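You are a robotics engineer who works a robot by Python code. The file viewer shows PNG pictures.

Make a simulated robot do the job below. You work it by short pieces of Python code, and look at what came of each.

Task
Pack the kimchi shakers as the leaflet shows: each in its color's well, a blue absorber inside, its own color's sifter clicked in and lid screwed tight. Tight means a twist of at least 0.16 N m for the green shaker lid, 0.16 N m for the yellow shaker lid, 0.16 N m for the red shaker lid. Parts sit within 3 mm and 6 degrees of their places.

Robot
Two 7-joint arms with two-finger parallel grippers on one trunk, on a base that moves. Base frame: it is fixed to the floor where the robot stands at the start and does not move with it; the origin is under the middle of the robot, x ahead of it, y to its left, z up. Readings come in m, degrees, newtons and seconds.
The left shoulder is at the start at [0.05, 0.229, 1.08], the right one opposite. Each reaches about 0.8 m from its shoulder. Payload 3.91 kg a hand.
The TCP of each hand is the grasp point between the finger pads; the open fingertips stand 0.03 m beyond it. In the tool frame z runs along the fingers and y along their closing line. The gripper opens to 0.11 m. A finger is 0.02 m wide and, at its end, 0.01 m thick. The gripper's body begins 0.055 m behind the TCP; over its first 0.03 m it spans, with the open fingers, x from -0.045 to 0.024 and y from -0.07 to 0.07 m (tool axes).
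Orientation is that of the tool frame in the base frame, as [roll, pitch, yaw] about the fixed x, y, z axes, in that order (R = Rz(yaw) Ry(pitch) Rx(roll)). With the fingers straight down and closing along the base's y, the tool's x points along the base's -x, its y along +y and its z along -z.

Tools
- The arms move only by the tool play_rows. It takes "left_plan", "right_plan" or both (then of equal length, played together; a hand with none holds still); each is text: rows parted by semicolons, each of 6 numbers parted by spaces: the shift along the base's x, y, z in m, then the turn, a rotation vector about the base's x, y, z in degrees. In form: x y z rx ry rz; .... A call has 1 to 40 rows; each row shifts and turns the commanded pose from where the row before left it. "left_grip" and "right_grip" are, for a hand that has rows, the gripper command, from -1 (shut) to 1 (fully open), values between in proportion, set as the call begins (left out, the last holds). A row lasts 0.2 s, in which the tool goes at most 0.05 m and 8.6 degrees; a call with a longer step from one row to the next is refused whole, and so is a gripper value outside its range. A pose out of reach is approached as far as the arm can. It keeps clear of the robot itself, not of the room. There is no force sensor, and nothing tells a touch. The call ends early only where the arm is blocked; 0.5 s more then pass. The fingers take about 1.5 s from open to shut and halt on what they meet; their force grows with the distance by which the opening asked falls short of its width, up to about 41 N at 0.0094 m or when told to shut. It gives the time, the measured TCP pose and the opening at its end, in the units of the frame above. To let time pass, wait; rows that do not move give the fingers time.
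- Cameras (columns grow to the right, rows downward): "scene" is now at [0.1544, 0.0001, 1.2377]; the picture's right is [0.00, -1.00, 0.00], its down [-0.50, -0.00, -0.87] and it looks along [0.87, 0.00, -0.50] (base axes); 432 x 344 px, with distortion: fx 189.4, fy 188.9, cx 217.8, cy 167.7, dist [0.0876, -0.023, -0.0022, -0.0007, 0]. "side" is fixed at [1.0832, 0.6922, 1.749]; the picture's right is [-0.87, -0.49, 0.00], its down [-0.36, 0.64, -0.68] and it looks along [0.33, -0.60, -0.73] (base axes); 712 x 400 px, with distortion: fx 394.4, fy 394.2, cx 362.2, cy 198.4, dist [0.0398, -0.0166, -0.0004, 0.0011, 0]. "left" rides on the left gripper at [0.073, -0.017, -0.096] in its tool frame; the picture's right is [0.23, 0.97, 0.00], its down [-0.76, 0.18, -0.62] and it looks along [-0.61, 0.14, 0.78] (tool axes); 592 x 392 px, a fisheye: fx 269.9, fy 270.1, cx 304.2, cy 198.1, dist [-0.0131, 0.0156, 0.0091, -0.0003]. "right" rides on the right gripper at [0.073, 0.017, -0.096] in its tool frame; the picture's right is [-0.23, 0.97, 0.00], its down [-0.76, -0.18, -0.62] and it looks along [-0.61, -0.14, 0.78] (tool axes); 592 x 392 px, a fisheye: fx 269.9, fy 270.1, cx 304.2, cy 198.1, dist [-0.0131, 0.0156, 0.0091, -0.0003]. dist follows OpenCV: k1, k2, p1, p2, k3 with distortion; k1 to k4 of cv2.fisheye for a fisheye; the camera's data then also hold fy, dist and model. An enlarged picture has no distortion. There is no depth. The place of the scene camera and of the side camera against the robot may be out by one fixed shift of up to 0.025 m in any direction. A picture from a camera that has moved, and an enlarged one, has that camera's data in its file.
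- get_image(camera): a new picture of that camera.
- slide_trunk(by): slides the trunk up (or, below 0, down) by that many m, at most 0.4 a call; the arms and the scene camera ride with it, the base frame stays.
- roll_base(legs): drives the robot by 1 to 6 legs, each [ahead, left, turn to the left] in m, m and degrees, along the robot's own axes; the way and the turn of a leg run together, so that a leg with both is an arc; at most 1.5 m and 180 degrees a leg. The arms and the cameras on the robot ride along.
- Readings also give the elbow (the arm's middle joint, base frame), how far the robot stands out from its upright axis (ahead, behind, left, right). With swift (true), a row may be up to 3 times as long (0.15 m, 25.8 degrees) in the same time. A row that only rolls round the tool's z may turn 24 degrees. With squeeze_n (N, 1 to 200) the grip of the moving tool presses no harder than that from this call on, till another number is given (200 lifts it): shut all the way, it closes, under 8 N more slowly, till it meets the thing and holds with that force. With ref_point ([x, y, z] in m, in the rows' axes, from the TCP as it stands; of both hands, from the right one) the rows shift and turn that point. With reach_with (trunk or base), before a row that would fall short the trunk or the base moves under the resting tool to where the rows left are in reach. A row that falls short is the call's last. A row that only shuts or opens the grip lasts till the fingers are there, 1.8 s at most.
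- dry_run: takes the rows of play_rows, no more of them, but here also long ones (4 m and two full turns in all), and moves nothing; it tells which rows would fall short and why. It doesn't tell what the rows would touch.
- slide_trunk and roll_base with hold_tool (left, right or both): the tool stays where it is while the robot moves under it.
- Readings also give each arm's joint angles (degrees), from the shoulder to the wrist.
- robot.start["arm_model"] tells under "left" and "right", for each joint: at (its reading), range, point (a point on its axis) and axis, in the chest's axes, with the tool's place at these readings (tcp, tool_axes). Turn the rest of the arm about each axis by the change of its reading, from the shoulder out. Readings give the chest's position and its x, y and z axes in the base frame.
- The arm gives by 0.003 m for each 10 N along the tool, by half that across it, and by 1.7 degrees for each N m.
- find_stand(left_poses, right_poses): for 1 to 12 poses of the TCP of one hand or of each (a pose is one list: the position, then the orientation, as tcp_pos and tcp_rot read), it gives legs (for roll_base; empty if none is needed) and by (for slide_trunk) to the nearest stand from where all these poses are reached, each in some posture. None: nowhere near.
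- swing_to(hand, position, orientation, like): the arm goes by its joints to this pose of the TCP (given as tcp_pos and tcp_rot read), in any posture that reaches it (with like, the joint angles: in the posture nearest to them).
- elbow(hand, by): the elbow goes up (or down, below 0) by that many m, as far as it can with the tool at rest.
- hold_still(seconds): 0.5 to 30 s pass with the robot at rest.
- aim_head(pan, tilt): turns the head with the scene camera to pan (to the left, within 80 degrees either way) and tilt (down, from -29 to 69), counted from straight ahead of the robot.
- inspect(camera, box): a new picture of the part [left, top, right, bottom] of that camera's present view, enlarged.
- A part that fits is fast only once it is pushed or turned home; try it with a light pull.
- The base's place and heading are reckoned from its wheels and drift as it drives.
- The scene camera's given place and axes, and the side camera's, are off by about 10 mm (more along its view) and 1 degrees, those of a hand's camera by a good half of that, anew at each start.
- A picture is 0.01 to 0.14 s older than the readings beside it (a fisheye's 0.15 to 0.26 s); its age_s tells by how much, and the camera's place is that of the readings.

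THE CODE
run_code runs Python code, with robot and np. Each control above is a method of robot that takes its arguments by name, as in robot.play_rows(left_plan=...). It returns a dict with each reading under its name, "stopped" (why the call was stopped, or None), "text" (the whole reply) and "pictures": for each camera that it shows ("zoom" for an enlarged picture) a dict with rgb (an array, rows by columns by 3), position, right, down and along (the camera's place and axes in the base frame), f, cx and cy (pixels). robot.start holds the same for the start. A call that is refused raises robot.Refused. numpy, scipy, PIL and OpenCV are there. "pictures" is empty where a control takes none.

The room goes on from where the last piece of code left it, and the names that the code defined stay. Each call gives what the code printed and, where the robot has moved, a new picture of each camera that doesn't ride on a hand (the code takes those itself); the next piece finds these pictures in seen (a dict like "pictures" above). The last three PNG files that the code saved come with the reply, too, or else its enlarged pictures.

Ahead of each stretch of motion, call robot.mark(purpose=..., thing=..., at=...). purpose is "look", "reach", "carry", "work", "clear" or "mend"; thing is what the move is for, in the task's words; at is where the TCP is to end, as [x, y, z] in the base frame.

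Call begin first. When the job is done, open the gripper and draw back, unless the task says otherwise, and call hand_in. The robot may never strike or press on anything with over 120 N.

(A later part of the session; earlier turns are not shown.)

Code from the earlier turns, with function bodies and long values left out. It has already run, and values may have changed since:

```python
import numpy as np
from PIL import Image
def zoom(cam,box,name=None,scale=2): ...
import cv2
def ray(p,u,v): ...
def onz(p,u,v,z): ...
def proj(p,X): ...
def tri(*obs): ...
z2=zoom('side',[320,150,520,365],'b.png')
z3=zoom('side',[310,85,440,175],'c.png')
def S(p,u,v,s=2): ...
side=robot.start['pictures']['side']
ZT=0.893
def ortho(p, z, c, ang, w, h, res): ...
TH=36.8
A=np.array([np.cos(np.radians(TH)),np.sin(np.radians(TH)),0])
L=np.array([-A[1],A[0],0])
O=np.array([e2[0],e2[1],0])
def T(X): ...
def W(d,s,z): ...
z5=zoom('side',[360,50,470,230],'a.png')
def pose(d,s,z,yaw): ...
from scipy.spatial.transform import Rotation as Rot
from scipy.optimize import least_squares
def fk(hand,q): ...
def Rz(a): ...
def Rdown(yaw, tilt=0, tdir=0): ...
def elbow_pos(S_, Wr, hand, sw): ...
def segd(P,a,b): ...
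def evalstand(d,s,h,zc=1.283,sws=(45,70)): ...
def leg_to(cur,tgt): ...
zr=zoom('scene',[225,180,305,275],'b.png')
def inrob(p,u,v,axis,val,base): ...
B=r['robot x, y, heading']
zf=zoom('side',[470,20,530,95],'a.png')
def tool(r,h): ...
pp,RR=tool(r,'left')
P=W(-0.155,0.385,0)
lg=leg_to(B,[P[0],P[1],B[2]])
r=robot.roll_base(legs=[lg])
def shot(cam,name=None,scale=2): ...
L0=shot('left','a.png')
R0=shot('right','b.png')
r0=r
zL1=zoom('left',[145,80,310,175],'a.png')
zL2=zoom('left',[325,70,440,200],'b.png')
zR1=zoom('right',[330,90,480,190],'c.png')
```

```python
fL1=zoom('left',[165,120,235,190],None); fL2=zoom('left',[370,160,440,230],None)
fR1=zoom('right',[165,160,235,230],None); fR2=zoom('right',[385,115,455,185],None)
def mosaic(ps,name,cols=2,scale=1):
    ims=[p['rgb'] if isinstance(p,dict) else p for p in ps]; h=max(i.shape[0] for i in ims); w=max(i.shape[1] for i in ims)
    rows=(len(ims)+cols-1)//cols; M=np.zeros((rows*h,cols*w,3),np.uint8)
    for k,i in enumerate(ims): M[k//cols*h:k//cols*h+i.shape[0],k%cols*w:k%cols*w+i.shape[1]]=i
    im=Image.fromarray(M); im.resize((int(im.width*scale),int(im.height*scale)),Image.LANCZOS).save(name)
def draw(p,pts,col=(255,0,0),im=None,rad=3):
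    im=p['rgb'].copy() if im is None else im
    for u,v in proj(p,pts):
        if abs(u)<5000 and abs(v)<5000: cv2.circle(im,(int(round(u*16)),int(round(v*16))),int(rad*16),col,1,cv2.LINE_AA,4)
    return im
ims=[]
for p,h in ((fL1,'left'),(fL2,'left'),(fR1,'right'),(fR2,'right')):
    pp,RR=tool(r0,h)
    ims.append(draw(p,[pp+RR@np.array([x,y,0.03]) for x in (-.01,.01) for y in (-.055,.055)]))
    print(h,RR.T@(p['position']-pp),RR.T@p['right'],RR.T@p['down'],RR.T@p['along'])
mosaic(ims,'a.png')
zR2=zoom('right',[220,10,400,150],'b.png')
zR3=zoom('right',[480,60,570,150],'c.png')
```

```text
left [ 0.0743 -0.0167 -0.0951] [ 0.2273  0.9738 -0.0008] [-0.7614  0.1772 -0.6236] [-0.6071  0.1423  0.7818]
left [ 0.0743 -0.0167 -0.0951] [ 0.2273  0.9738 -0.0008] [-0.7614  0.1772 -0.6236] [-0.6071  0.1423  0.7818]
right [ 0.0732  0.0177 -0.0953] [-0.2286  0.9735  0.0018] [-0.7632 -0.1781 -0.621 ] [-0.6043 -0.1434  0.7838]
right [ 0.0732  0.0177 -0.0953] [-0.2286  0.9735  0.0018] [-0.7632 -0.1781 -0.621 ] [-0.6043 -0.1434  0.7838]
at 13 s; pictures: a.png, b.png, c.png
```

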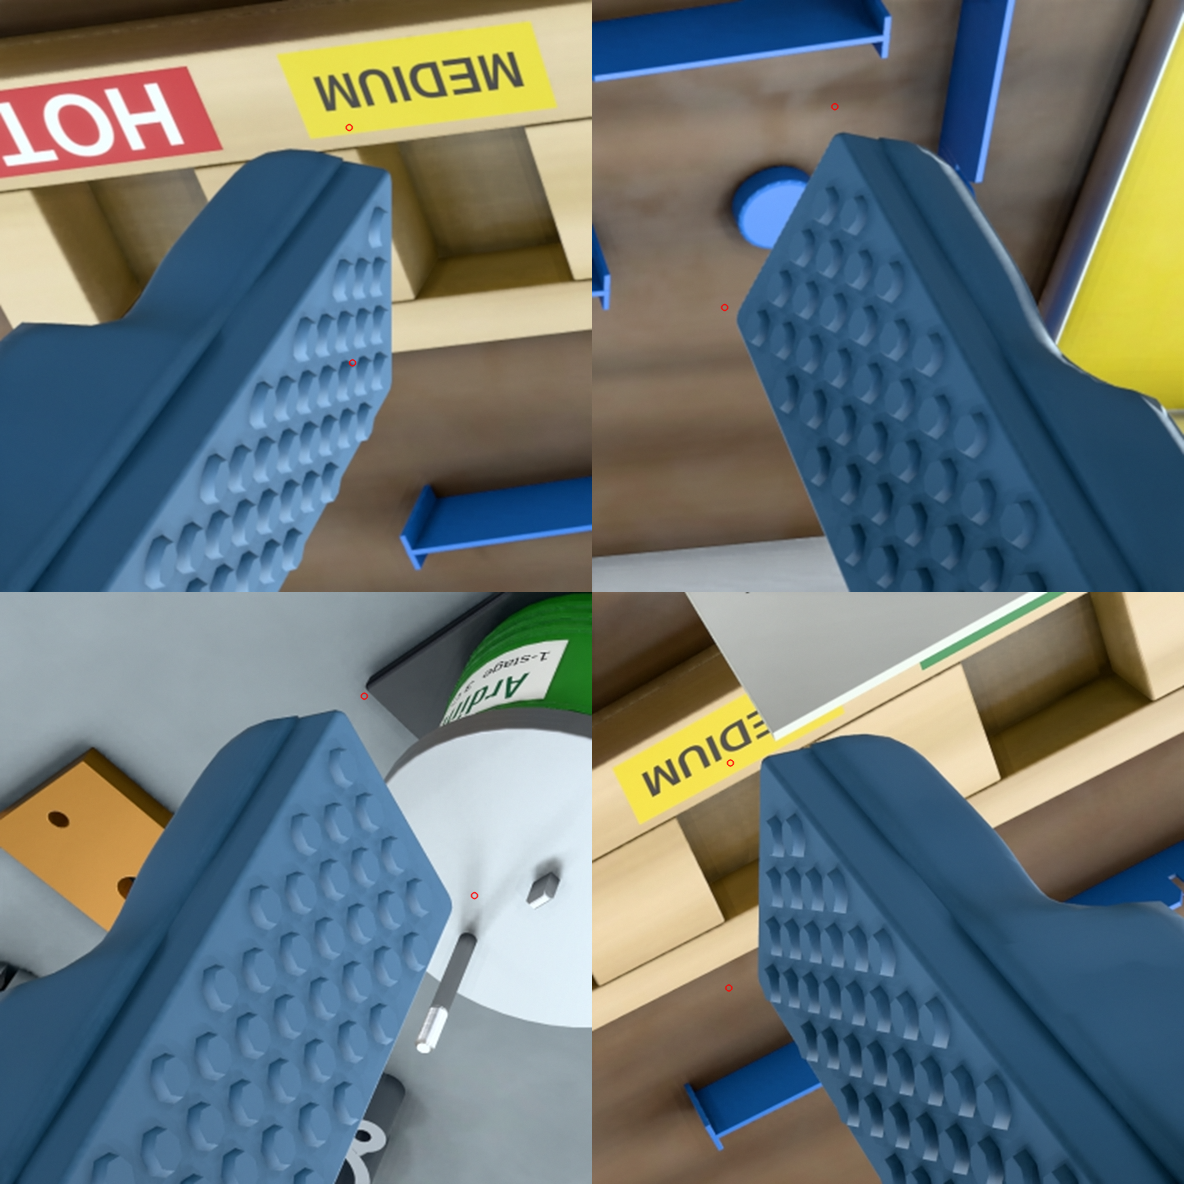

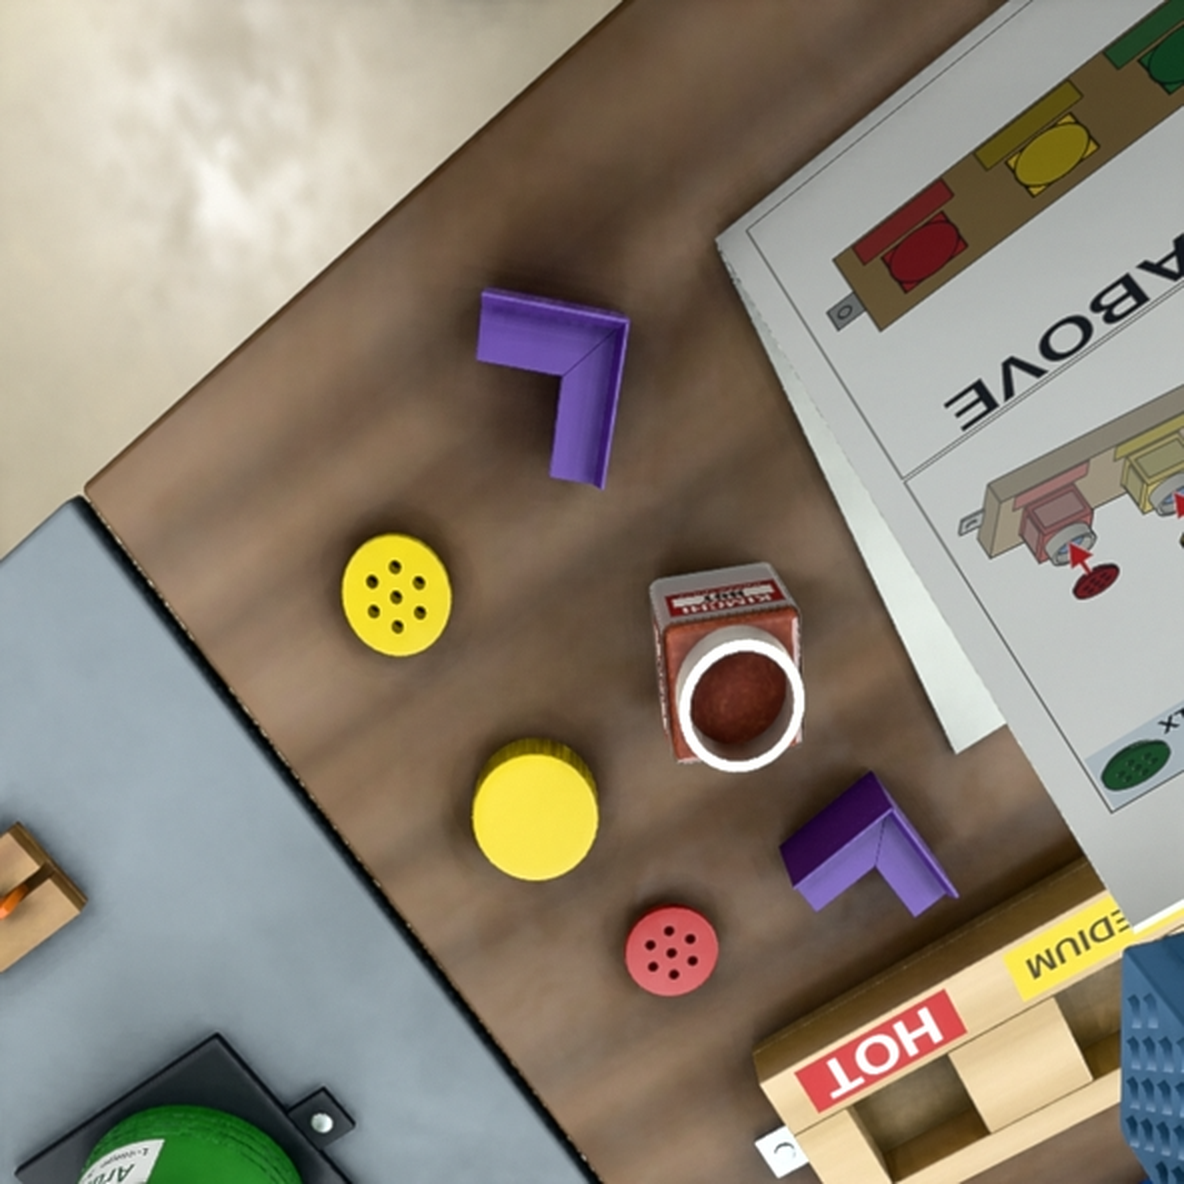

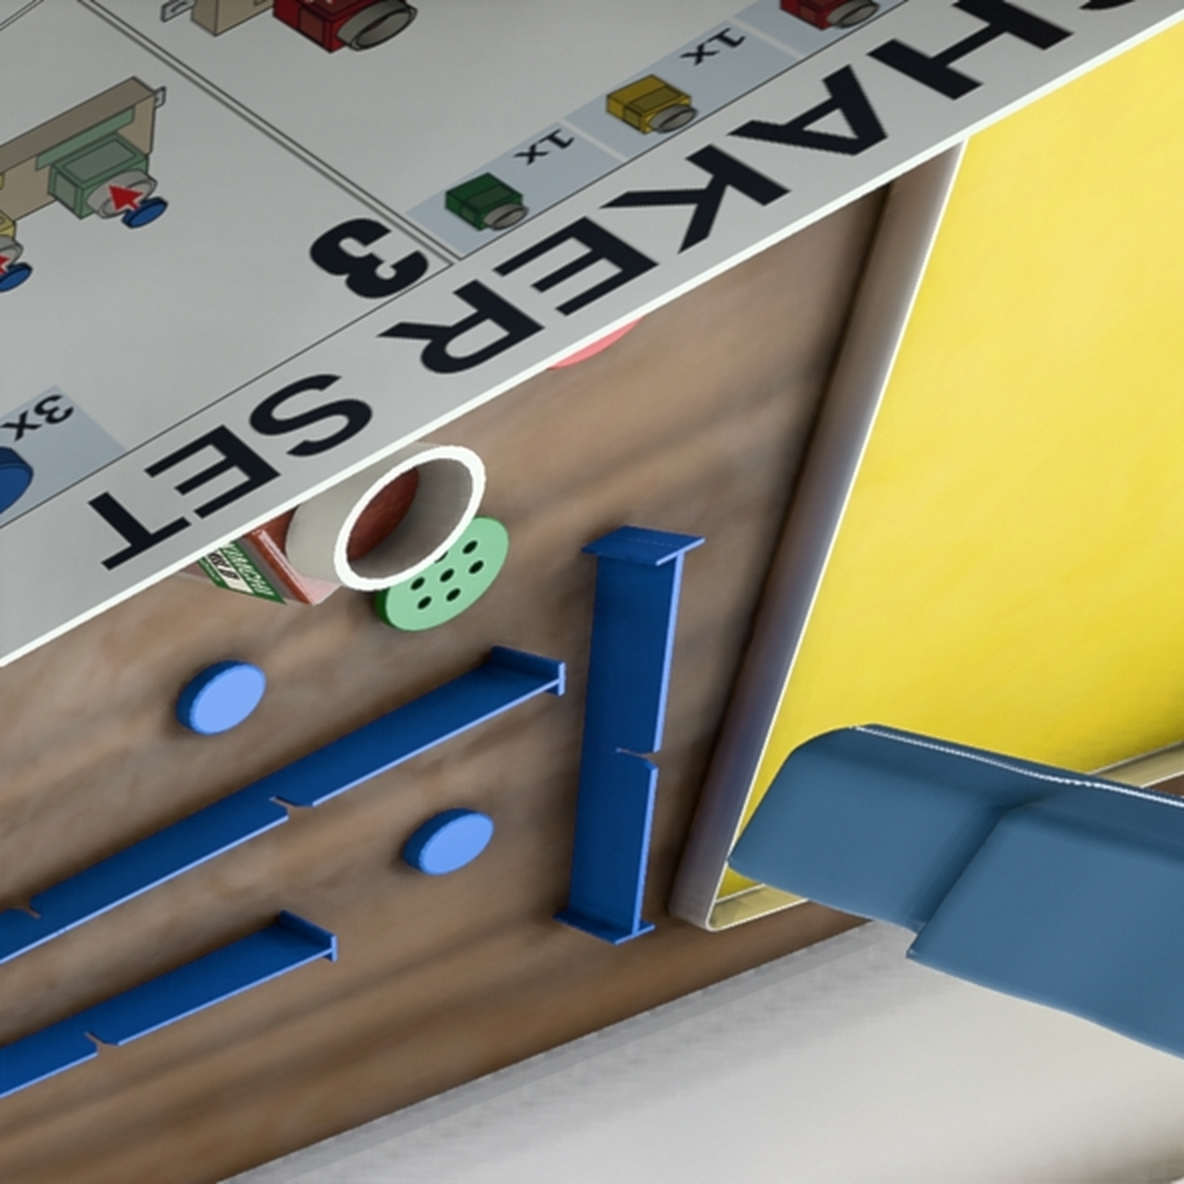

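```python
for z in (zL1,zL2,fL1,fL2,L0): z['cam']='left'
for z in (zR1,zR2,zR3,fR1,fR2,R0): z['cam']='right'
for z in (z2,z3,z5,side): z['cam']='side'
CAL={c:np.zeros(6) for c in ('left','right','side')}
def camR(p):
    R=np.array([p['right'],p['down'],p['along']],float).T; U,_,Vt=np.linalg.svd(R); return U@Vt
def cor(p,cal=None):
    c=(cal or CAL)[p['cam']]; R=camR(p); q=dict(p)
    q['position']=np.array(p['position'])+R@c[:3]; R2=R@Rot.from_rotvec(c[3:]).as_matrix()
    q['right'],q['down'],q['along']=R2.T; return q
# camera in tool (nominal)
NOM={}
for h,sg in (('left',-1),('right',1)):
    Rs=[];ps=[]
    for rr,p in ((robot.start,robot.start['pictures'][h]),(r0,L0 if h=='left' else R0)):
        pp,RR=tool(rr,h); Rs.append(RR.T@camR(p)); ps.append(RR.T@(p['position']-pp))
    print(h,ps,[Rot.from_matrix(x).as_euler('xyz',degrees=True) for x in Rs])
    NOM[h]=(np.array([0.073,sg*0.017,-0.096]),Rot.from_matrix(Rs).mean().as_matrix())
def toolof(p):
    t,Rc=NOM[p['cam']]; RR=camR(p)@Rc.T; return np.array(p['position'])-RR@t,RR
OBS=[]
def ob(p,d,s=2,sig=1.0):
    for k,(u,v) in d.items(): OBS.append((k,p,(u+.5)/s-.5,(v+.5)/s-.5,sig))
ob(zL1,{'R:lgFR':(761,553),'R:lgFL':(986,523),'R:lgBL':(1000,598),'R:lgBR':(780,627),'R:lyFR':(461,592),'R:lyFL':(682,564),'R:lyBL':(702,637),'R:lyBR':(489,664),'R:lrFR':(170,630),'R:lrFL':(383,602),'R:lrBL':(412,672),'R:lrBR':(206,699),'R:FR':(120,627),'R:FL':(1034,505),'R:BL':(1081,788),'R:gFR':(821,636),'R:gFL':(969,617),'R:gBL':(996,754),'R:gBR':(857,770),'R:yFL':(675,655),'R:yBL':(716,787),'R:yBR':(580,803),'R:yFR':(529,674),'R:rFR':(247,709),'R:rFL':(387,691),'T:FL':(1039,470),'D:longR':(568,1009),'D:shortR':(1090,1054)})
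ob(zR1,{'R:lrFR':(128,716),'R:lrFL':(303,618),'R:lrBL':(329,668),'R:lrBR':(156,762),'R:lyFR':(372,579),'R:lyBR':(397,633),'R:lgBR':(665,487),'R:lgBL':(882,369),'R:FR':(89,730),'R:BR':(201,904),'R:BL':(972,513),'R:rFR':(188,757),'R:rFL':(309,692),'R:rBL':(357,785),'R:rBR':(243,847),'R:yFR':(429,628),'R:yBR':(476,724),'R:gFR':(700,481),'R:gFL':(847,401),'R:gBL':(882,514),'R:gBR':(738,589),'T:leafBR':(316,343),'leafTR':(526,556)})
ob(z3,{'R:FL':(525,641),'R:BL':(264,662),'R:BR':(216,195),'R:FR':(444,178),'R:lrFR':(441,198),'R:lrBR':(385,202),'R:lrBL':(397,303),'R:lrFL':(458,299),'R:lgFR':(492,490),'R:lgBR':(430,494),'R:lgBL':(446,618),'R:lgFL':(514,613),'S:r':(591,210),'T:leafBR':(651,421),'T:FL':(527,712),'T:corner':(1142,77),'J:hot':(851,110)})
ob(zL2,{'S:g':(623,654),'A:2':(340,705),'J:mild':(411,485),'C:r':(820,303)})
ob(zR3,{'S:g':(446,575),'A:2':(227,695),'A:3':(456,841),'J:mild':(410,518)})
ob(zR2,{'S:r':(671,952),'S:y':(396,596),'C:y':(535,817),'J:hot':(741,704),'T:corner':(87,488),'T:leafBR':(957,753),'leafTR':(1137,933)})
ob(z2,{'S:g':(374,248),'A:2':(360,181),'A:3':(201,274),'A:1':(871,475),'J:mild':(475,85),'J:med':(825,300),'C:r':(492,263),'C:g':(989,704),'T:leafBL':(600,279)})
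ob(z5,{'leafTR':(571,55)})
OBS=[o for o in OBS if not o[0].startswith('D:')]
FOB=[]
def fob(p,w,d,s=1):
    for k,(u,v) in d.items(): FOB.append((k,p,w,(u+.5)/s-.5,(v+.5)/s-.5))
fob(fL1,0.11,{(1,-1):(391,168),(-1,-1):(391,390)}); fob(fL2,0.11,{(1,1):(836-592,130),(-1,1):(735-592,319)})
fob(fR1,0.11,{(1,-1):(341,708-592),(-1,-1):(453,905-592)}); fob(fR2,0.11,{(1,1):(762-592,756-592),(-1,1):(759-592,983-592)})
def pin(p,X,c,dp=None):
    R=camR(p); o=np.array(p['position'])+R@c[:3]; R2=R@Rot.from_rotvec(c[3:]).as_matrix()
    if dp is not None: o=o+dp[:3]; R2=Rot.from_rotvec(dp[3:]).as_matrix()@R2
    x=(X-o)@R2; return np.array([x[0]/x[2]*p['f']+p['cx'],x[1]/x[2]*p['f']+p['cy']])
PT={}; ZG={'R':0.935,'T':0.9,'S':0.91,'A':0.91,'J':1.0,'C':0.92}
def BA(verbose=True):
    global FA
    names=sorted({o[0] for o in OBS}); groups=sorted({n.split(':')[0] for n in names if ':' in n})
    views=sorted({(o[1]['cam'],)+tuple(np.round(o[1]['position'],4)) for o in OBS if o[1]['cam']!='side'})
    x0=list(CAL['left'])+list(CAL['right'])+list(CAL['side'])+[0.0095,0.03]; ix={}
    for g in groups: ix['#'+g]=len(x0); x0.append(ZG[g])
    for v in views: ix[v]=len(x0); x0+=[0]*6
    for n in names:
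        oo=[o for o in OBS if o[0]==n]
        if n in PT: X=PT[n]
        elif ':' in n: X=onz(cor(oo[0][1]),oo[0][2],oo[0][3],ZG[n.split(':')[0]])
        else: X=tri(*[(cor(o[1]),o[2],o[3]) for o in oo])[0]
        ix[n]=len(x0); x0+=list(X[:2] if ':' in n else X)
    def pt(x,n): i=ix[n]; return np.array([x[i],x[i+1],x[ix['#'+n.split(':')[0]]] if ':' in n else x[i+2]])
    def f(x):
        cal={'left':x[:6],'right':x[6:12],'side':x[12:18]}; res=[]
        for n,p,u,v,sg in OBS:
            dp=None
            if p['cam']!='side': i=ix[(p['cam'],)+tuple(np.round(p['position'],4))]; dp=x[i:i+6]
            res+=list((pin(p,pt(x,n),cal[p['cam']],dp)-[u,v])/(0.6*sg))
        for (sx,sy),p,w,u,v in FOB:
            pp,RR=toolof(p); res+=list((pin(p,pp+RR@np.array([sx*x[18],sy*w/2,x[19]]),cal[p['cam']])-[u,v])/2.5)
        for c in ('left','right'): res+=list(cal[c][:3]/0.004)+list(cal[c][3:]/np.radians(0.5))
        res+=list(cal['side'][:3]/0.04)+list(cal['side'][3:]/np.radians(2))+[(x[18]-0.0097)/0.0005,(x[19]-0.03)/0.0004]
        for v in views: i=ix[v]; res+=list(x[i:i+3]/0.0005)+list(x[i+3:i+6]/np.radians(0.08))
        return np.array(res)
    s=least_squares(f,np.array(x0,float),x_scale=0.001,loss='soft_l1',f_scale=2); x=s.x
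    sd=np.sqrt(np.diag(np.linalg.pinv(s.jac.T@s.jac)))
    for k,c in enumerate(('left','right','side')):
        CAL[c]=x[6*k:6*k+6].copy()
        if verbose: print(c,CAL[c][:3]*1000,np.degrees(CAL[c][3:]),'sd',np.round(sd[6*k:6*k+3]*1000,1),np.round(np.degrees(sd[6*k+3:6*k+6]),2))
    for g in groups: ZG[g]=x[ix['#'+g]]
    for n in names: PT[n]=pt(x,n)
    res=f(x)
    if verbose:
        print('finger',x[18:20],{g:(round(ZG[g],4),round(sd[ix['#'+g]],4)) for g in groups})
        print('rms',np.sqrt(np.mean(res[:2*len(OBS)]**2)),'finger res',np.round(res[2*len(OBS):2*len(OBS)+2*len(FOB)],1))
        for k,o in enumerate(OBS):
            if np.abs(res[2*k:2*k+2]).max()>2.5: print('  big',o[0],o[1]['cam'],np.round(res[2*k:2*k+2],1))
        for v in views: print(v[0],np.round(x[ix[v]:ix[v]+3]*1000,2),np.round(np.degrees(x[ix[v]+3:ix[v]+6]),2))
BA()
for n in PT: print(n,T(PT[n]))
```

```text
left [array([ 0.0739, -0.0161, -0.0958]), array([ 0.0743, -0.0167, -0.0951])] [array([-38.5668,  -0.0366,  76.8963]), array([-38.5762,   0.0452,  76.8632])]
right [array([ 0.0711,  0.0187, -0.0955]), array([ 0.0732,  0.0177, -0.0953])] [array([-38.5166,   0.0925, 103.2397]), array([-38.3935,  -0.1037, 103.2172])]
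left [-1.569  -2.5517 -3.7427] [0.1667 0.1486 0.3722] sd [0.5 0.7 0.4] [0.25 0.16 0.09]
right [ 1.0649 -2.0874  5.9419] [-0.1194 -0.3351  0.1347] sd [0.4 0.6 0.4] [0.2  0.13 0.08]
side [-1.2859 19.1856  1.27  ] [-0.726  -0.7637 -1.5841] sd [3.3 3.5 6.4] [0.14 0.17 0.13]
finger [0.0097 0.03  ] {'A': (np.float64(0.8637), np.float64(0.0029)), 'C': (np.float64(0.8756), np.float64(0.0027)), 'J': (np.float64(0.9564), np.float64(0.0022)), 'R': (np.float64(0.8911), np.float64(0.0026)), 'S': (np.float64(0.8657), np.float64(0.0028)), 'T': (np.float64(0.857), np.float64(0.0028))}
rms 0.8270297328088795 finger res [ 0.   0.4  0.2 -0.7  0.3  0.1 -0.6 -0.1 -0.4 -0.2  0.3  0.3  0.1  0.
  0.1  0.1]
  big J:hot side [6.4 1.1]
left [0.03 0.08 0.36] [ 0.02 -0.01  0.01]
right [-0.03 -0.08 -0.36] [-0.01  0.01 -0.01]
A:1 [0.0995 0.8475 0.8637]
A:2 [0.4354 0.5435 0.8637]
A:3 [0.5584 0.6279 0.8637]
C:g [0.0759 1.015  0.8756]
C:r [0.3393 0.6476 0.8756]
C:y [0.1995 0.0835 0.8756]
J:hot [0.1834 0.1735 0.9564]
J:med [0.1271 0.7659 0.9564]
J:mild [0.3415 0.5376 0.9564]
R:BL [0.4297 0.4009 0.8911]
R:BR [0.4384 0.1115 0.8911]
R:FL [0.3351 0.3985 0.8911]
R:FR [0.344  0.1083 0.8911]
R:gBL [0.4142 0.3746 0.8911]
R:gBR [0.4157 0.3269 0.8911]
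R:gFL [0.3676 0.3727 0.8911]
R:gFR [0.369  0.3253 0.8911]
R:lgBL [0.3627 0.3839 0.8911]
R:lgBR [0.3645 0.3139 0.8911]
R:lgFL [0.3386 0.3833 0.8911]
R:lgFR [0.3408 0.3135 0.8911]
R:lrBL [0.3679 0.1933 0.8911]
R:lrBR [0.3697 0.1237 0.8911]
R:lrFL [0.3445 0.193  0.8911]
R:lrFR [0.3465 0.1232 0.8911]
R:lyBL [0.3654 0.2884 0.8911]
R:lyBR [0.3675 0.2189 0.8911]
R:lyFL [0.342  0.2887 0.8911]
R:lyFR [0.3437 0.2186 0.8911]
R:rBL [0.4193 0.1844 0.8911]
R:rBR [0.4221 0.1364 0.8911]
R:rFL [0.3729 0.1832 0.8911]
R:rFR [0.3744 0.1351 0.8911]
R:yBL [0.4172 0.2789 0.8911]
R:yBR [0.4183 0.2315 0.8911]
R:yFL [0.3703 0.2783 0.8911]
R:yFR [0.372  0.2298 0.8911]
S:g [0.4275 0.6163 0.8657]
S:r [0.2811 0.1004 0.8657]
S:y [0.1078 0.0813 0.8657]
T:FL [0.3351 0.3986 0.857 ]
T:corner [0.0223 0.0068 0.857 ]
T:leafBL [0.2573 0.6558 0.857 ]
T:leafBR [0.2716 0.2351 0.857 ]
leafTR [0.2303 0.2334 1.1223]
at 13 s; pictures: none, as the robot has not moved
```

```python
def reframe():
    global A,L,TH,O,WELL
    v=sum(PT['R:'+a]-PT['R:'+b] for a,b in (('BL','BR'),('FL','FR'),('gBL','rBR'),('gFL','rFR'),('lgFL','lrFR'),('lgBL','lrBR')))
    TH=np.degrees(np.arctan2(v[1],v[0]))-90
    A=np.array([np.cos(np.radians(TH)),np.sin(np.radians(TH)),0]); L=np.array([-A[1],A[0],0]); O=PT['T:corner']*[1,1,0]
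    WELL={c:np.mean([PT['R:'+c+k] for k in ('FL','FR','BL','BR')],0) for c in 'gyr'}
OBS=[o for o in OBS if not (o[0]=='J:hot' and o[1]['cam']=='side')]
BA(False); reframe(); print(TH,ZG,{c:T(WELL[c]) for c in WELL})
for n in PT:
    if n[0]!='R': print(n,T(PT[n]))
def poly(p,P,im,col=(255,0,0),closed=True,s=2):
    uv=(proj(p,P)+.5)*s-.5
    if np.abs(uv).max()<20000: cv2.polylines(im,[np.round(uv*16).astype(np.int32)],closed,col,1,cv2.LINE_AA,4)
def circ(c,rad,R=np.eye(3),n=48):
    t=np.linspace(0,2*np.pi,n,endpoint=False); return np.array(c)+np.stack([rad*np.cos(t),rad*np.sin(t),0*t],1)@R.T
def sq(c,a,yaw): return np.array(c)+np.array([[a,a,0],[-a,a,0],[-a,-a,0],[a,-a,0]])@Rz(yaw).T
def up2(p,s=2): return cv2.resize(p['rgb'],None,fx=s,fy=s,interpolation=cv2.INTER_CUBIC)
q=cor(zL2); zt=ZG['T']
for zz in (0.074,0.077,0.08): 
    c=[T(onz(*S(q,u,v),zt+zz)) for u,v in ((253,413),(451,302),(336,581))]; print(zz,c,np.linalg.norm(c[0]-c[1]),np.linalg.norm(c[0]-c[2]),(c[1]+c[2])/2)
c=[T(onz(*S(q,u,v),zt)) for u,v in ((205,311),(380,207))]; print(c,np.linalg.norm(c[0]-c[1]),np.degrees(np.arctan2(c[0][0]-c[1][0],c[1][1]-c[0][1])))
def edgefit(p,c,rad,span=0.002,arc=None,n=90,sign=0,R=np.eye(3),fixr=False,show=None,chan=None):
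    # fits a circle in the plane through c (normal R[:,2]) to the picture's edges
    img=cv2.GaussianBlur(p['rgb'].astype(np.float32),(0,0),0.7); c=np.array(c,float)
    t=np.radians(np.linspace(*(arc or (0,360)),n,endpoint=False)); D=np.stack([np.cos(t),np.sin(t),0*t],1)@R.T
    for it in range(3):
        rr=rad+np.linspace(-span,span,41); P=c+D[:,None,:]*rr[None,:,None]
        uv=proj(p,P.reshape(-1,3)).reshape(n,41,2).astype(np.float32)
        I=cv2.remap(img,uv[...,0],uv[...,1],cv2.INTER_CUBIC,borderMode=cv2.BORDER_REPLICATE)
        if chan is not None: g=np.gradient(I@np.array(chan,np.float32),axis=1)*sign
        elif sign: g=np.gradient(I.mean(2),axis=1)*sign
        else: g=np.linalg.norm(np.gradient(I,axis=1),axis=2)
        g=cv2.GaussianBlur(g,(7,1),1.5); k=g.argmax(1); ok=(k>0)&(k<40)&(g.max(1)>0.25*np.median(g.max(1)))
        E=(c+D*rr[k][:,None])[ok]; e2=(E-c)@R[:,:2]
        s=least_squares(lambda x:np.hypot(e2[:,0]-x[0],e2[:,1]-x[1])-(rad if fixr else x[2]),[0,0,rad],loss='cauchy',f_scale=0.0002,x_scale=0.001)
        c=c+R[:,:2]@s.x[:2]; rad=rad if fixr else s.x[2]; span=max(span*0.6,0.0008)
    if show is not None: poly(p,circ(c,rad,R),show)
    return c,rad,float(np.median(np.abs(s.fun))),int(ok.sum())
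im=up2(zL2)
for n,rad,sg in (('J:mild',0.021,-1),('J:mild',0.0175,1),('C:r',0.025,-1),('S:g',0.02,-1),('A:2',0.014,-1)):
    c,rd,e,k=edgefit(q,PT[n],rad,sign=sg,show=im); print(n,T(c),rd,e,k)
Image.fromarray(im).save('a.png')
```

```text
38.539127815888236 {'R': np.float64(0.8916435313775071), 'T': np.float64(0.8577976071912118), 'S': np.float64(0.8663482907430258), 'A': np.float64(0.8644094072549342), 'J': np.float64(0.9567116825940729), 'C': np.float64(0.8762663527084384)} {'g': array([0.3792, 0.3316, 0.8916]), 'y': array([0.3792, 0.2363, 0.8916]), 'r': array([0.3791, 0.1414, 0.8916])}
A:1 [0.1028 0.8367 0.8644]
A:2 [0.4287 0.5236 0.8644]
A:3 [0.5541 0.6042 0.8644]
C:g [0.0844 1.0045 0.8763]
C:r [0.3358 0.6304 0.8763]
C:y [0.1791 0.0713 0.8763]
J:hot [0.1649 0.162  0.9567]
J:med [0.1279 0.7544 0.9567]
J:mild [0.3347 0.5207 0.9567]
S:g [0.423  0.5965 0.8663]
S:r [0.2613 0.0856 0.8663]
S:y [0.0875 0.0718 0.8663]
T:FL [0.3242 0.382  0.8578]
T:corner [0.     0.     0.8578]
T:leafBL [0.2544 0.641  0.8578]
T:leafBR [0.2557 0.2204 0.8578]
leafTR [0.2145 0.2202 1.1221]
0.074 [array([0.3242, 0.4923, 0.9318]), array([0.3069, 0.5329, 0.9318]), array([0.3638, 0.5099, 0.9318])] 0.044149775243826746 0.0432949141976591 [0.3353 0.5214 0.9318]
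0.077 [array([0.3232, 0.4919, 0.9348]), array([0.3059, 0.5322, 0.9348]), array([0.3624, 0.5094, 0.9348])] 0.04384730875948914 0.042998304296141994 [0.3342 0.5208 0.9348]
0.08 [array([0.3221, 0.4915, 0.9378]), array([0.305 , 0.5315, 0.9378]), array([0.3611, 0.5089, 0.9378])] 0.04354484227515148 0.0427016943946249 [0.3331 0.5202 0.9378]
[array([0.3244, 0.4914, 0.8578]), array([0.3064, 0.5326, 0.8578])] 0.04493985566182964 23.670940067632827
J:mild [0.3348 0.5206 0.9567] 0.020026025127810092 8.421562312039069e-05 89
J:mild [0.3348 0.5205 0.9567] 0.01673570000913751 8.798082094728377e-05 90
C:r [0.3363 0.6301 0.8763] 0.02409998778444204 0.00013084787045581844 90
S:g [0.4223 0.5962 0.8663] 0.01947625898274189 0.00015118836605606048 90
A:2 [0.4289 0.5234 0.8644] 0.013194247719838027 0.00016147240380327485 90
at 13 s; pictures: a.png
```

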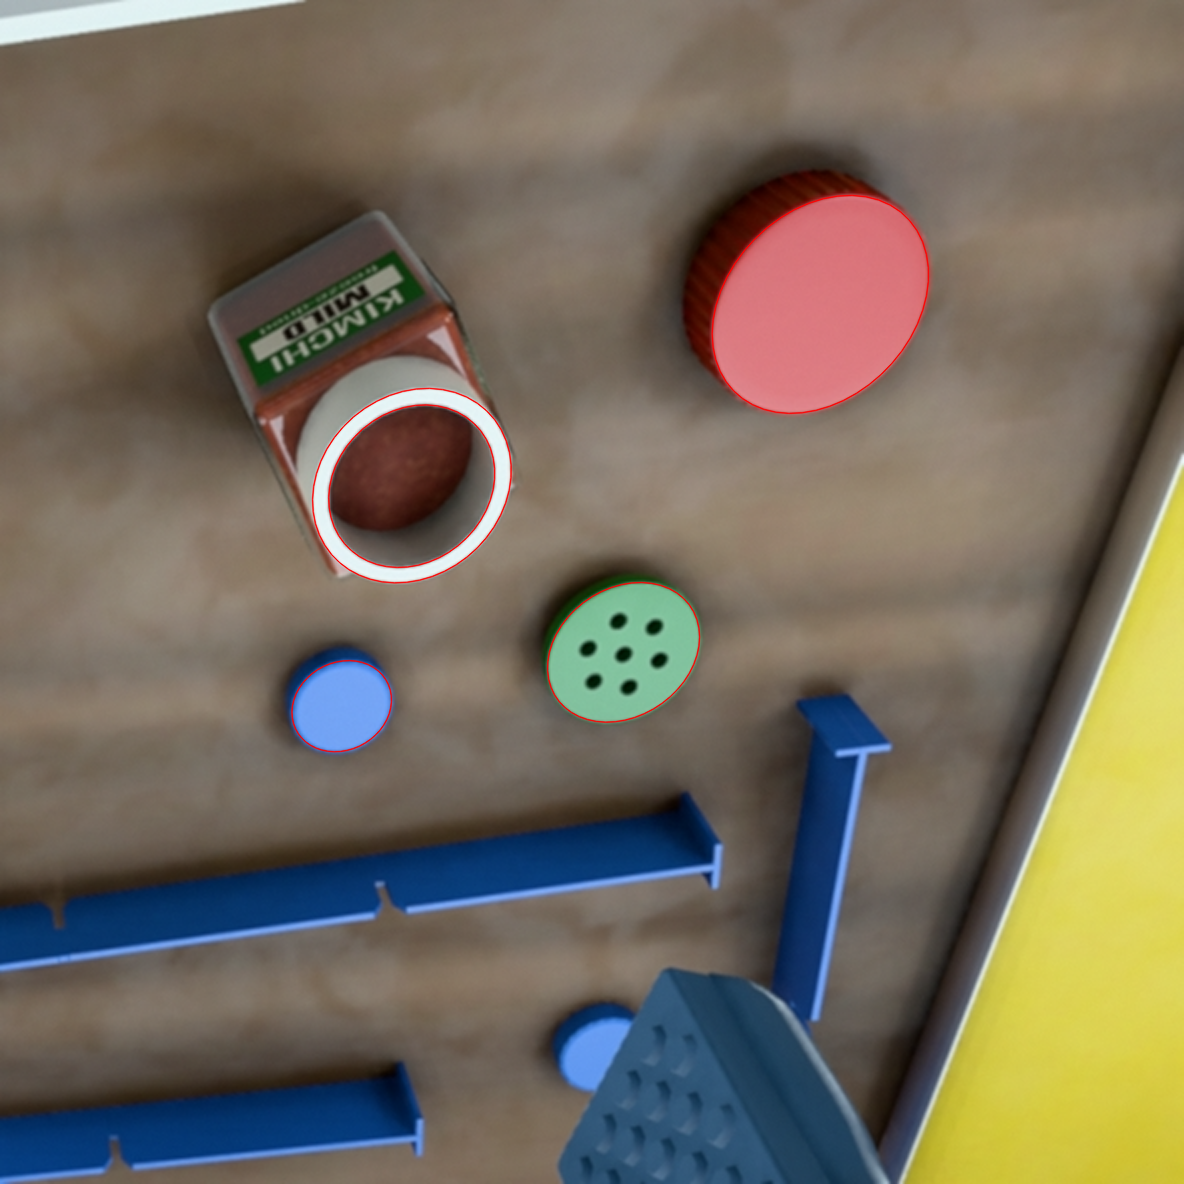

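```python
from scipy.interpolate import BSpline
LAST=r0
CMD={}
for h in ('left','right'):
    pp,RR=toolof(L0 if h=='left' else R0); CMD[h]=(pp,RR)
def state(pos,R):
    # (d,s,z,yaw,tx,ty): R = tilt(tx,ty about table axes) * down(yaw)
    zt=R[:,2]; ax=np.cross([0,0,-1.],zt); n=np.linalg.norm(ax); rv=ax/n*np.arcsin(min(n,1)) if n>1e-9 else np.zeros(3)
    R0_=Rot.from_rotvec(-rv).as_matrix()@R; yaw=np.degrees(np.arctan2(-R0_[1,0],-R0_[0,0]))-TH
    return np.array(list(T(pos))+[(yaw+180)%360-180,np.degrees(rv@A),np.degrees(rv@L)])
def unstate(x):
    return W(*x[:3]),Rot.from_rotvec(np.radians(x[4]*A+x[5]*L)).as_matrix()@Rdown(TH+x[3])
ST={h:state(*CMD[h]) for h in CMD}; print(ST)
def curve(x0,wps,n=400):
    C=[np.array(x0,float)]+[np.array(list(w)+[0]*(6-len(w)),float) for w in wps]; C=np.array(C)
    k=min(2,len(C)-1); t=np.r_[[0]*k,np.linspace(0,1,len(C)-k+1),[1]*k]
    return BSpline(t,C,k)(np.linspace(0,1,n))
def timed(X,v=0.04,w=8.0,N=None,ramp=2.0):
    dX=np.diff(X,axis=0); c=np.maximum(np.linalg.norm(dX[:,:3],axis=1)/v,np.linalg.norm(dX[:,3:],axis=1)/w); c=np.r_[0,np.cumsum(c+1e-9)]
    n=N or 1
    while True:
        i=np.arange(n)+.5; sp=np.minimum(1,np.minimum(i/ramp,(n-i)/(ramp*1.3))) if ramp else np.ones(n)
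        if N or sp.sum()>=c[-1]: break
        n+=1
    cc=np.r_[0,np.cumsum(sp)]/sp.sum()*c[-1]
    return np.stack([np.interp(cc,c,X[:,j]) for j in range(6)],1)
def rows(Y):
    out=[]; P=[unstate(y) for y in Y]
    for (p0,R0_),(p1,R1_) in zip(P[:-1],P[1:]):
        out.append('%.5f %.5f %.5f %.4f %.4f %.4f'%(*(p1-p0),*Rot.from_matrix(R1_@R0_.T).as_rotvec(degrees=True)))
    return out
LF=np.array([[0.069+(0.2145-0.069)*t,s,0.86+(1.124-0.86)*t] for t in np.linspace(0,1,30) for s in np.linspace(0.219,0.642,44)])
def boxd(P,lo,hi): return np.linalg.norm(np.maximum(0,np.maximum(np.array(lo)-P,P-np.array(hi))),axis=1).min()
def handclear(x,hand):
    p,R=unstate(x); P=(np.array([W(*q) for q in LF])-p)@R; sg=-1 if hand=='left' else 1
    return min(boxd(P,(-.01,-.07,-.055),(.01,.07,.03)),boxd(P,(-.055,-.07,-.13),(.035,.07,-.055)),boxd(P,(0,sg*.017-.03,-.14),(.11,sg*.017+.03,-.08)),segd(P,np.array([0,0,-.13]),np.array([0,0,-.21]))-0.055)
def shoulder(hand,r=None):
    r=r or LAST; return np.array(r['chest position'])+np.array([0.05,0.229 if hand=='left' else -0.229,0])@np.array(r['chest axes'])
def swivel(hand,r=None):
    r=r or LAST; S_=T(shoulder(hand,r)); pp,RR=tool(r,hand); Wr=T(pp-0.19*RR[:,2]); E=T(r[hand+'_elbow'])
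    sw=min(range(0,180,2),key=lambda a:np.linalg.norm((elbow_pos(S_,Wr,hand,a) if elbow_pos(S_,Wr,hand,a) is not None else E)-E))
    return sw,E,min(segd(LF,S_,E),segd(LF,E,Wr))
def armclear(x,hand,sw):
    p,R=unstate(x); S_=T(shoulder(hand)); Wr=T(p-0.19*R[:,2]); E=elbow_pos(S_,Wr,hand,sw)
    return -1 if E is None else min(segd(LF,S_,E),segd(LF,E,Wr))
def report(r,hands):
    for h in hands:
        m=state(*tool(r,h)); sw,E,cl=swivel(h,r); e=m-ST[h]; e[3]=(e[3]+180)%360-180
        print(h,'t',r['clock'],'at',np.round(m,4),'err',np.round(e[:3]*1000,1),np.round(e[3:],2),'w',r[h+'_gripper_width'],'\n   q',r[h+'_joint angles'],'swivel',sw,'elbow',np.round(E,3),'axis-leaflet %.3f'%cl,'chest z',r['chest position'][2],'stopped:',r['stopped'])
def plan(hand,wps,v=0.04,w=8.0,N=None,ramp=2.0,dry=True,sw=None):
    Y=timed(curve(ST[hand],wps),v,w,N,ramp)
    if dry:
        sw=sw or swivel(hand)[0]
        print('plan',hand,len(Y)-1,'rows; hand-leaflet %.3f'%min(handclear(y,hand) for y in Y),'arm axis-leaflet %.3f'%min(armclear(y,hand,sw) for y in Y),robot.dry_run(**{hand+'_plan':';'.join(rows(Y)[:40])})['text'])
    return Y
def play(grip=None,hold=0,quiet=False,squeeze=None,**Ys):
    global LAST
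    kw={}; n=max(len(Y) for Y in Ys.values())-1+hold
    for h,Y in Ys.items():
        rw=rows(Y); rw+=['0 0 0 0 0 0']*(n-len(rw)); kw[h+'_plan']=';'.join(rw)
        g=grip.get(h) if isinstance(grip,dict) else grip
        if g is not None: kw[h+'_grip']=float(np.clip(g/0.055-1,-1,1))
    if squeeze: kw['squeeze_n']=squeeze
    r=robot.play_rows(**kw); LAST=r
    for h,Y in Ys.items(): ST[h]=Y[-1].copy()
    if not quiet or r['stopped']: report(r,Ys)
    return r
def mark(purpose,thing,x): robot.mark(purpose=purpose,thing=thing,at=[round(float(a),4) for a in W(*x[:3])])
print(T(shoulder('left')),T(shoulder('right')),swivel('left'),swivel('right'))
jm=T(PT['J:mild'])
Y=plan('left',[(0.335,0.49,1.25,-50),(jm[0],jm[1],1.19,-66.6),(jm[0],jm[1],1.09,-66.6)])
print([armclear(Y[-1],'left',s) for s in (60,90,110,130)])
```

```text
{'left': array([  0.2495,   0.4243,   1.2725, -20.2226,   0.04  ,  -0.0097]), 'right': array([  0.0905,   0.1385,   1.3488, -20.2277,   0.1397,   0.0362])}
[-0.0397  0.5783  1.279 ] [-0.1983  0.1486  1.279 ] (98, array([0.2381, 0.7007, 1.3489]), np.float64(0.21361542917463075)) (94, array([-0.0455, -0.0932,  1.4009]), np.float64(0.43525690128672695))
plan left 11 rows; hand-leaflet 0.047 arm axis-leaflet 0.145 every row is in reach
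[np.float64(0.19696486522063233), np.float64(0.16301750720156513), np.float64(0.11328345421426228), np.float64(0.053950467708390126)]
at 13 s; pictures: scene, side
```

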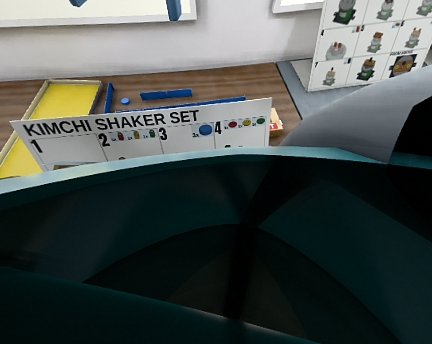

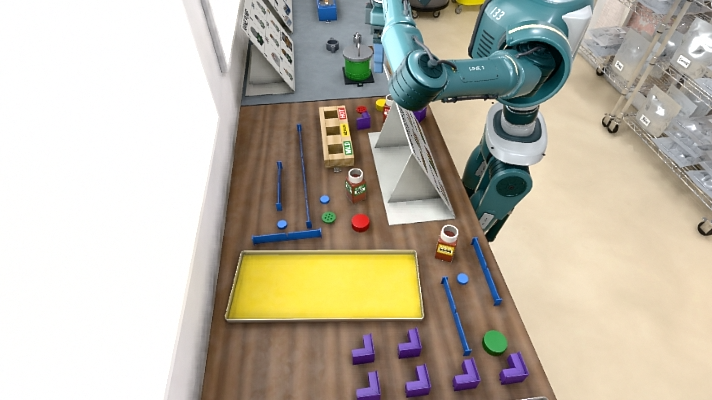

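```python
def shot(cam,name=None,scale=2):
    p=robot.get_image(camera=cam)['pictures'][cam]; p['cam']=cam
    if name: Image.fromarray(p['rgb']).resize((p['rgb'].shape[1]*scale,p['rgb'].shape[0]*scale),Image.LANCZOS).save(name)
    return p
def zoom(cam,box,name=None,scale=2):
    p=robot.inspect(camera=cam,box=[int(b) for b in box])['pictures']['zoom']; p['cam']=cam
    if name: Image.fromarray(p['rgb']).resize((p['rgb'].shape[1]*scale,p['rgb'].shape[0]*scale),Image.LANCZOS).save(name)
    return p
def zat(full,X,half,name=None):
    u,v=proj(cor(full),X)[0]; H,Wd=full['rgb'].shape[:2]
    return zoom(full['cam'],[max(0,u-half),max(0,v-half),min(Wd,u+half),min(H,v+half)],name)
mark('reach','green shaker',(jm[0],jm[1],0.933))
r=play(left=Y,grip=0.075)
L1=shot('left','a.png')
print(state(*toolof(L1)))
pp,RR=tool(r,'left'); print(RR.T@(L1['position']-pp),Rot.from_matrix(RR.T@camR(L1)).as_euler('xyz',degrees=True))
```

```text
left t 15.3 at [  0.3344   0.5182   1.0906 -66.4391  -0.04     0.0917] err [-0.3 -2.4  0.6] [ 0.16 -0.04  0.09] w 0.0751 
   q [92.1, 65.5, -91.8, 111.1, 90.9, -89.7, -0.6] swivel 90 elbow [0.193 0.784 1.283] axis-leaflet 0.165 chest z 1.2782 stopped: None
[  0.3338   0.5201   1.0906 -66.4493  -0.0244   0.0161]
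[ 0.075  -0.0169 -0.096 ] [-38.6041   0.0742  76.8899]
at 15 s; pictures: scene, side, a.png
```

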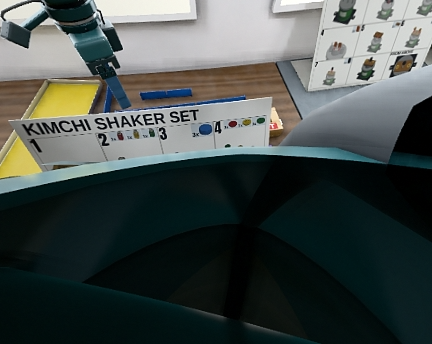

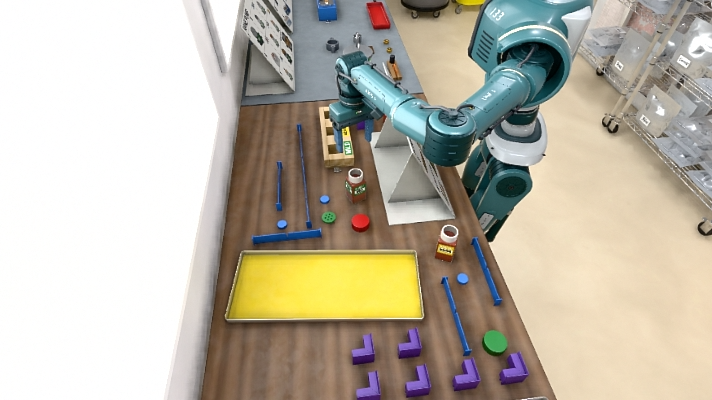

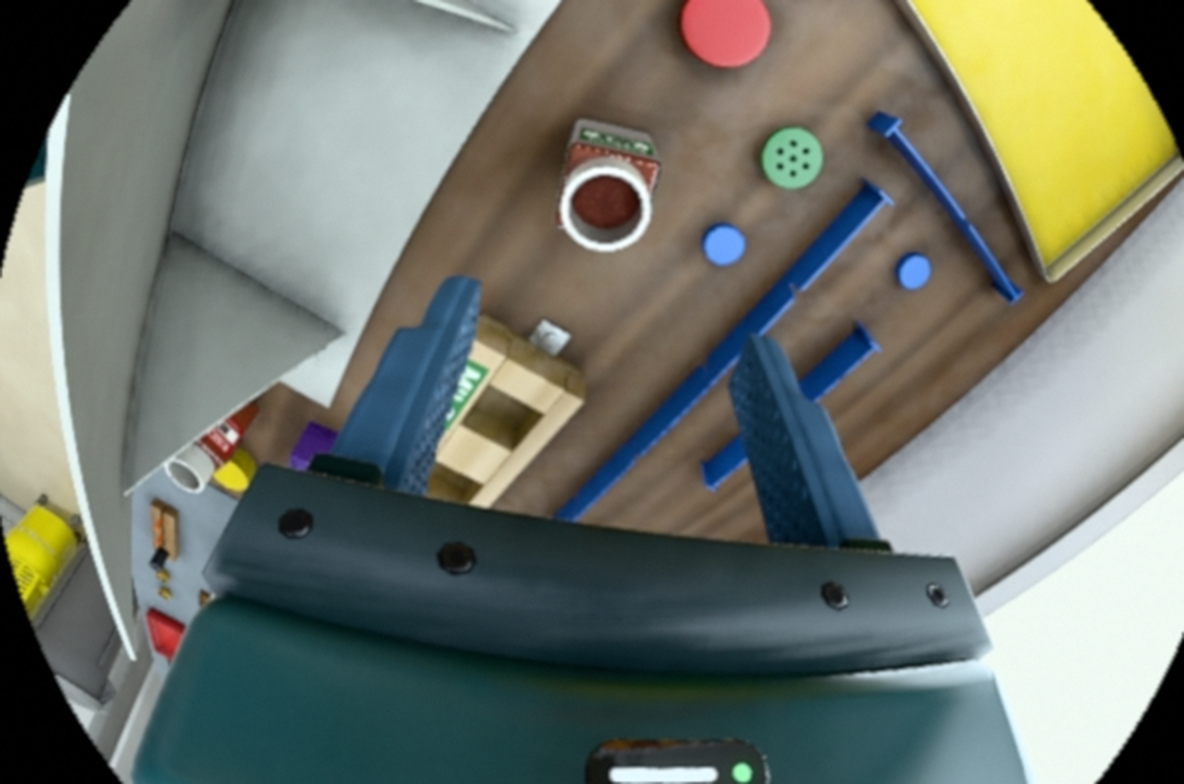

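```python
def overlay(p,name,extra=()):
    q=cor(p); im=up2(p)
    for n,X in PT.items():
        if (X-q['position'])@q['along']<=0: continue
        u,v=(proj(q,X)[0]+.5)*2-.5
        if 0<u<im.shape[1] and 0<v<im.shape[0]:
            cv2.circle(im,(int(u*16),int(v*16)),5*16,(255,0,255),1,cv2.LINE_AA,4)
    for P in extra: poly(q,P,im)
    Image.fromarray(im).save(name)
a1=zat(L1,WELL['g']+0.02*L,50); overlay(a1,'a.png')
a2=zoom('left',[270,0,480,170]); overlay(a2,'b.png')
zoom('scene',[0,0,150,120],'c.png')
for n,rad,sg in (('J:mild',0.02,-1),('S:g',0.0195,-1),('A:2',0.0132,-1),('A:3',0.0132,-1)):
    c,rd,e,k=edgefit(cor(a2),PT[n],rad,sign=sg,span=0.003); print(n,T(c),(T(c)-T(PT[n]))*1000,rd,e,k)
```

```text
J:mild [0.3317 0.52   0.9567] [-3.0397 -0.6406  0.    ] 0.020060204547658632 0.0001035039005403398 88
S:g [0.4191 0.5951 0.8663] [-3.8897 -1.3876  0.    ] 0.019512882807190258 0.00012880062650955093 90
A:2 [0.4257 0.5221 0.8644] [-2.9959 -1.4186  0.    ] 0.013210908877032131 0.00014402410429698378 90
A:3 [0.5512 0.6021 0.8644] [-2.875 -2.064  0.   ] 0.013309973386088289 0.00016053230894968844 90
at 15 s; pictures: a.png, b.png, c.png
```

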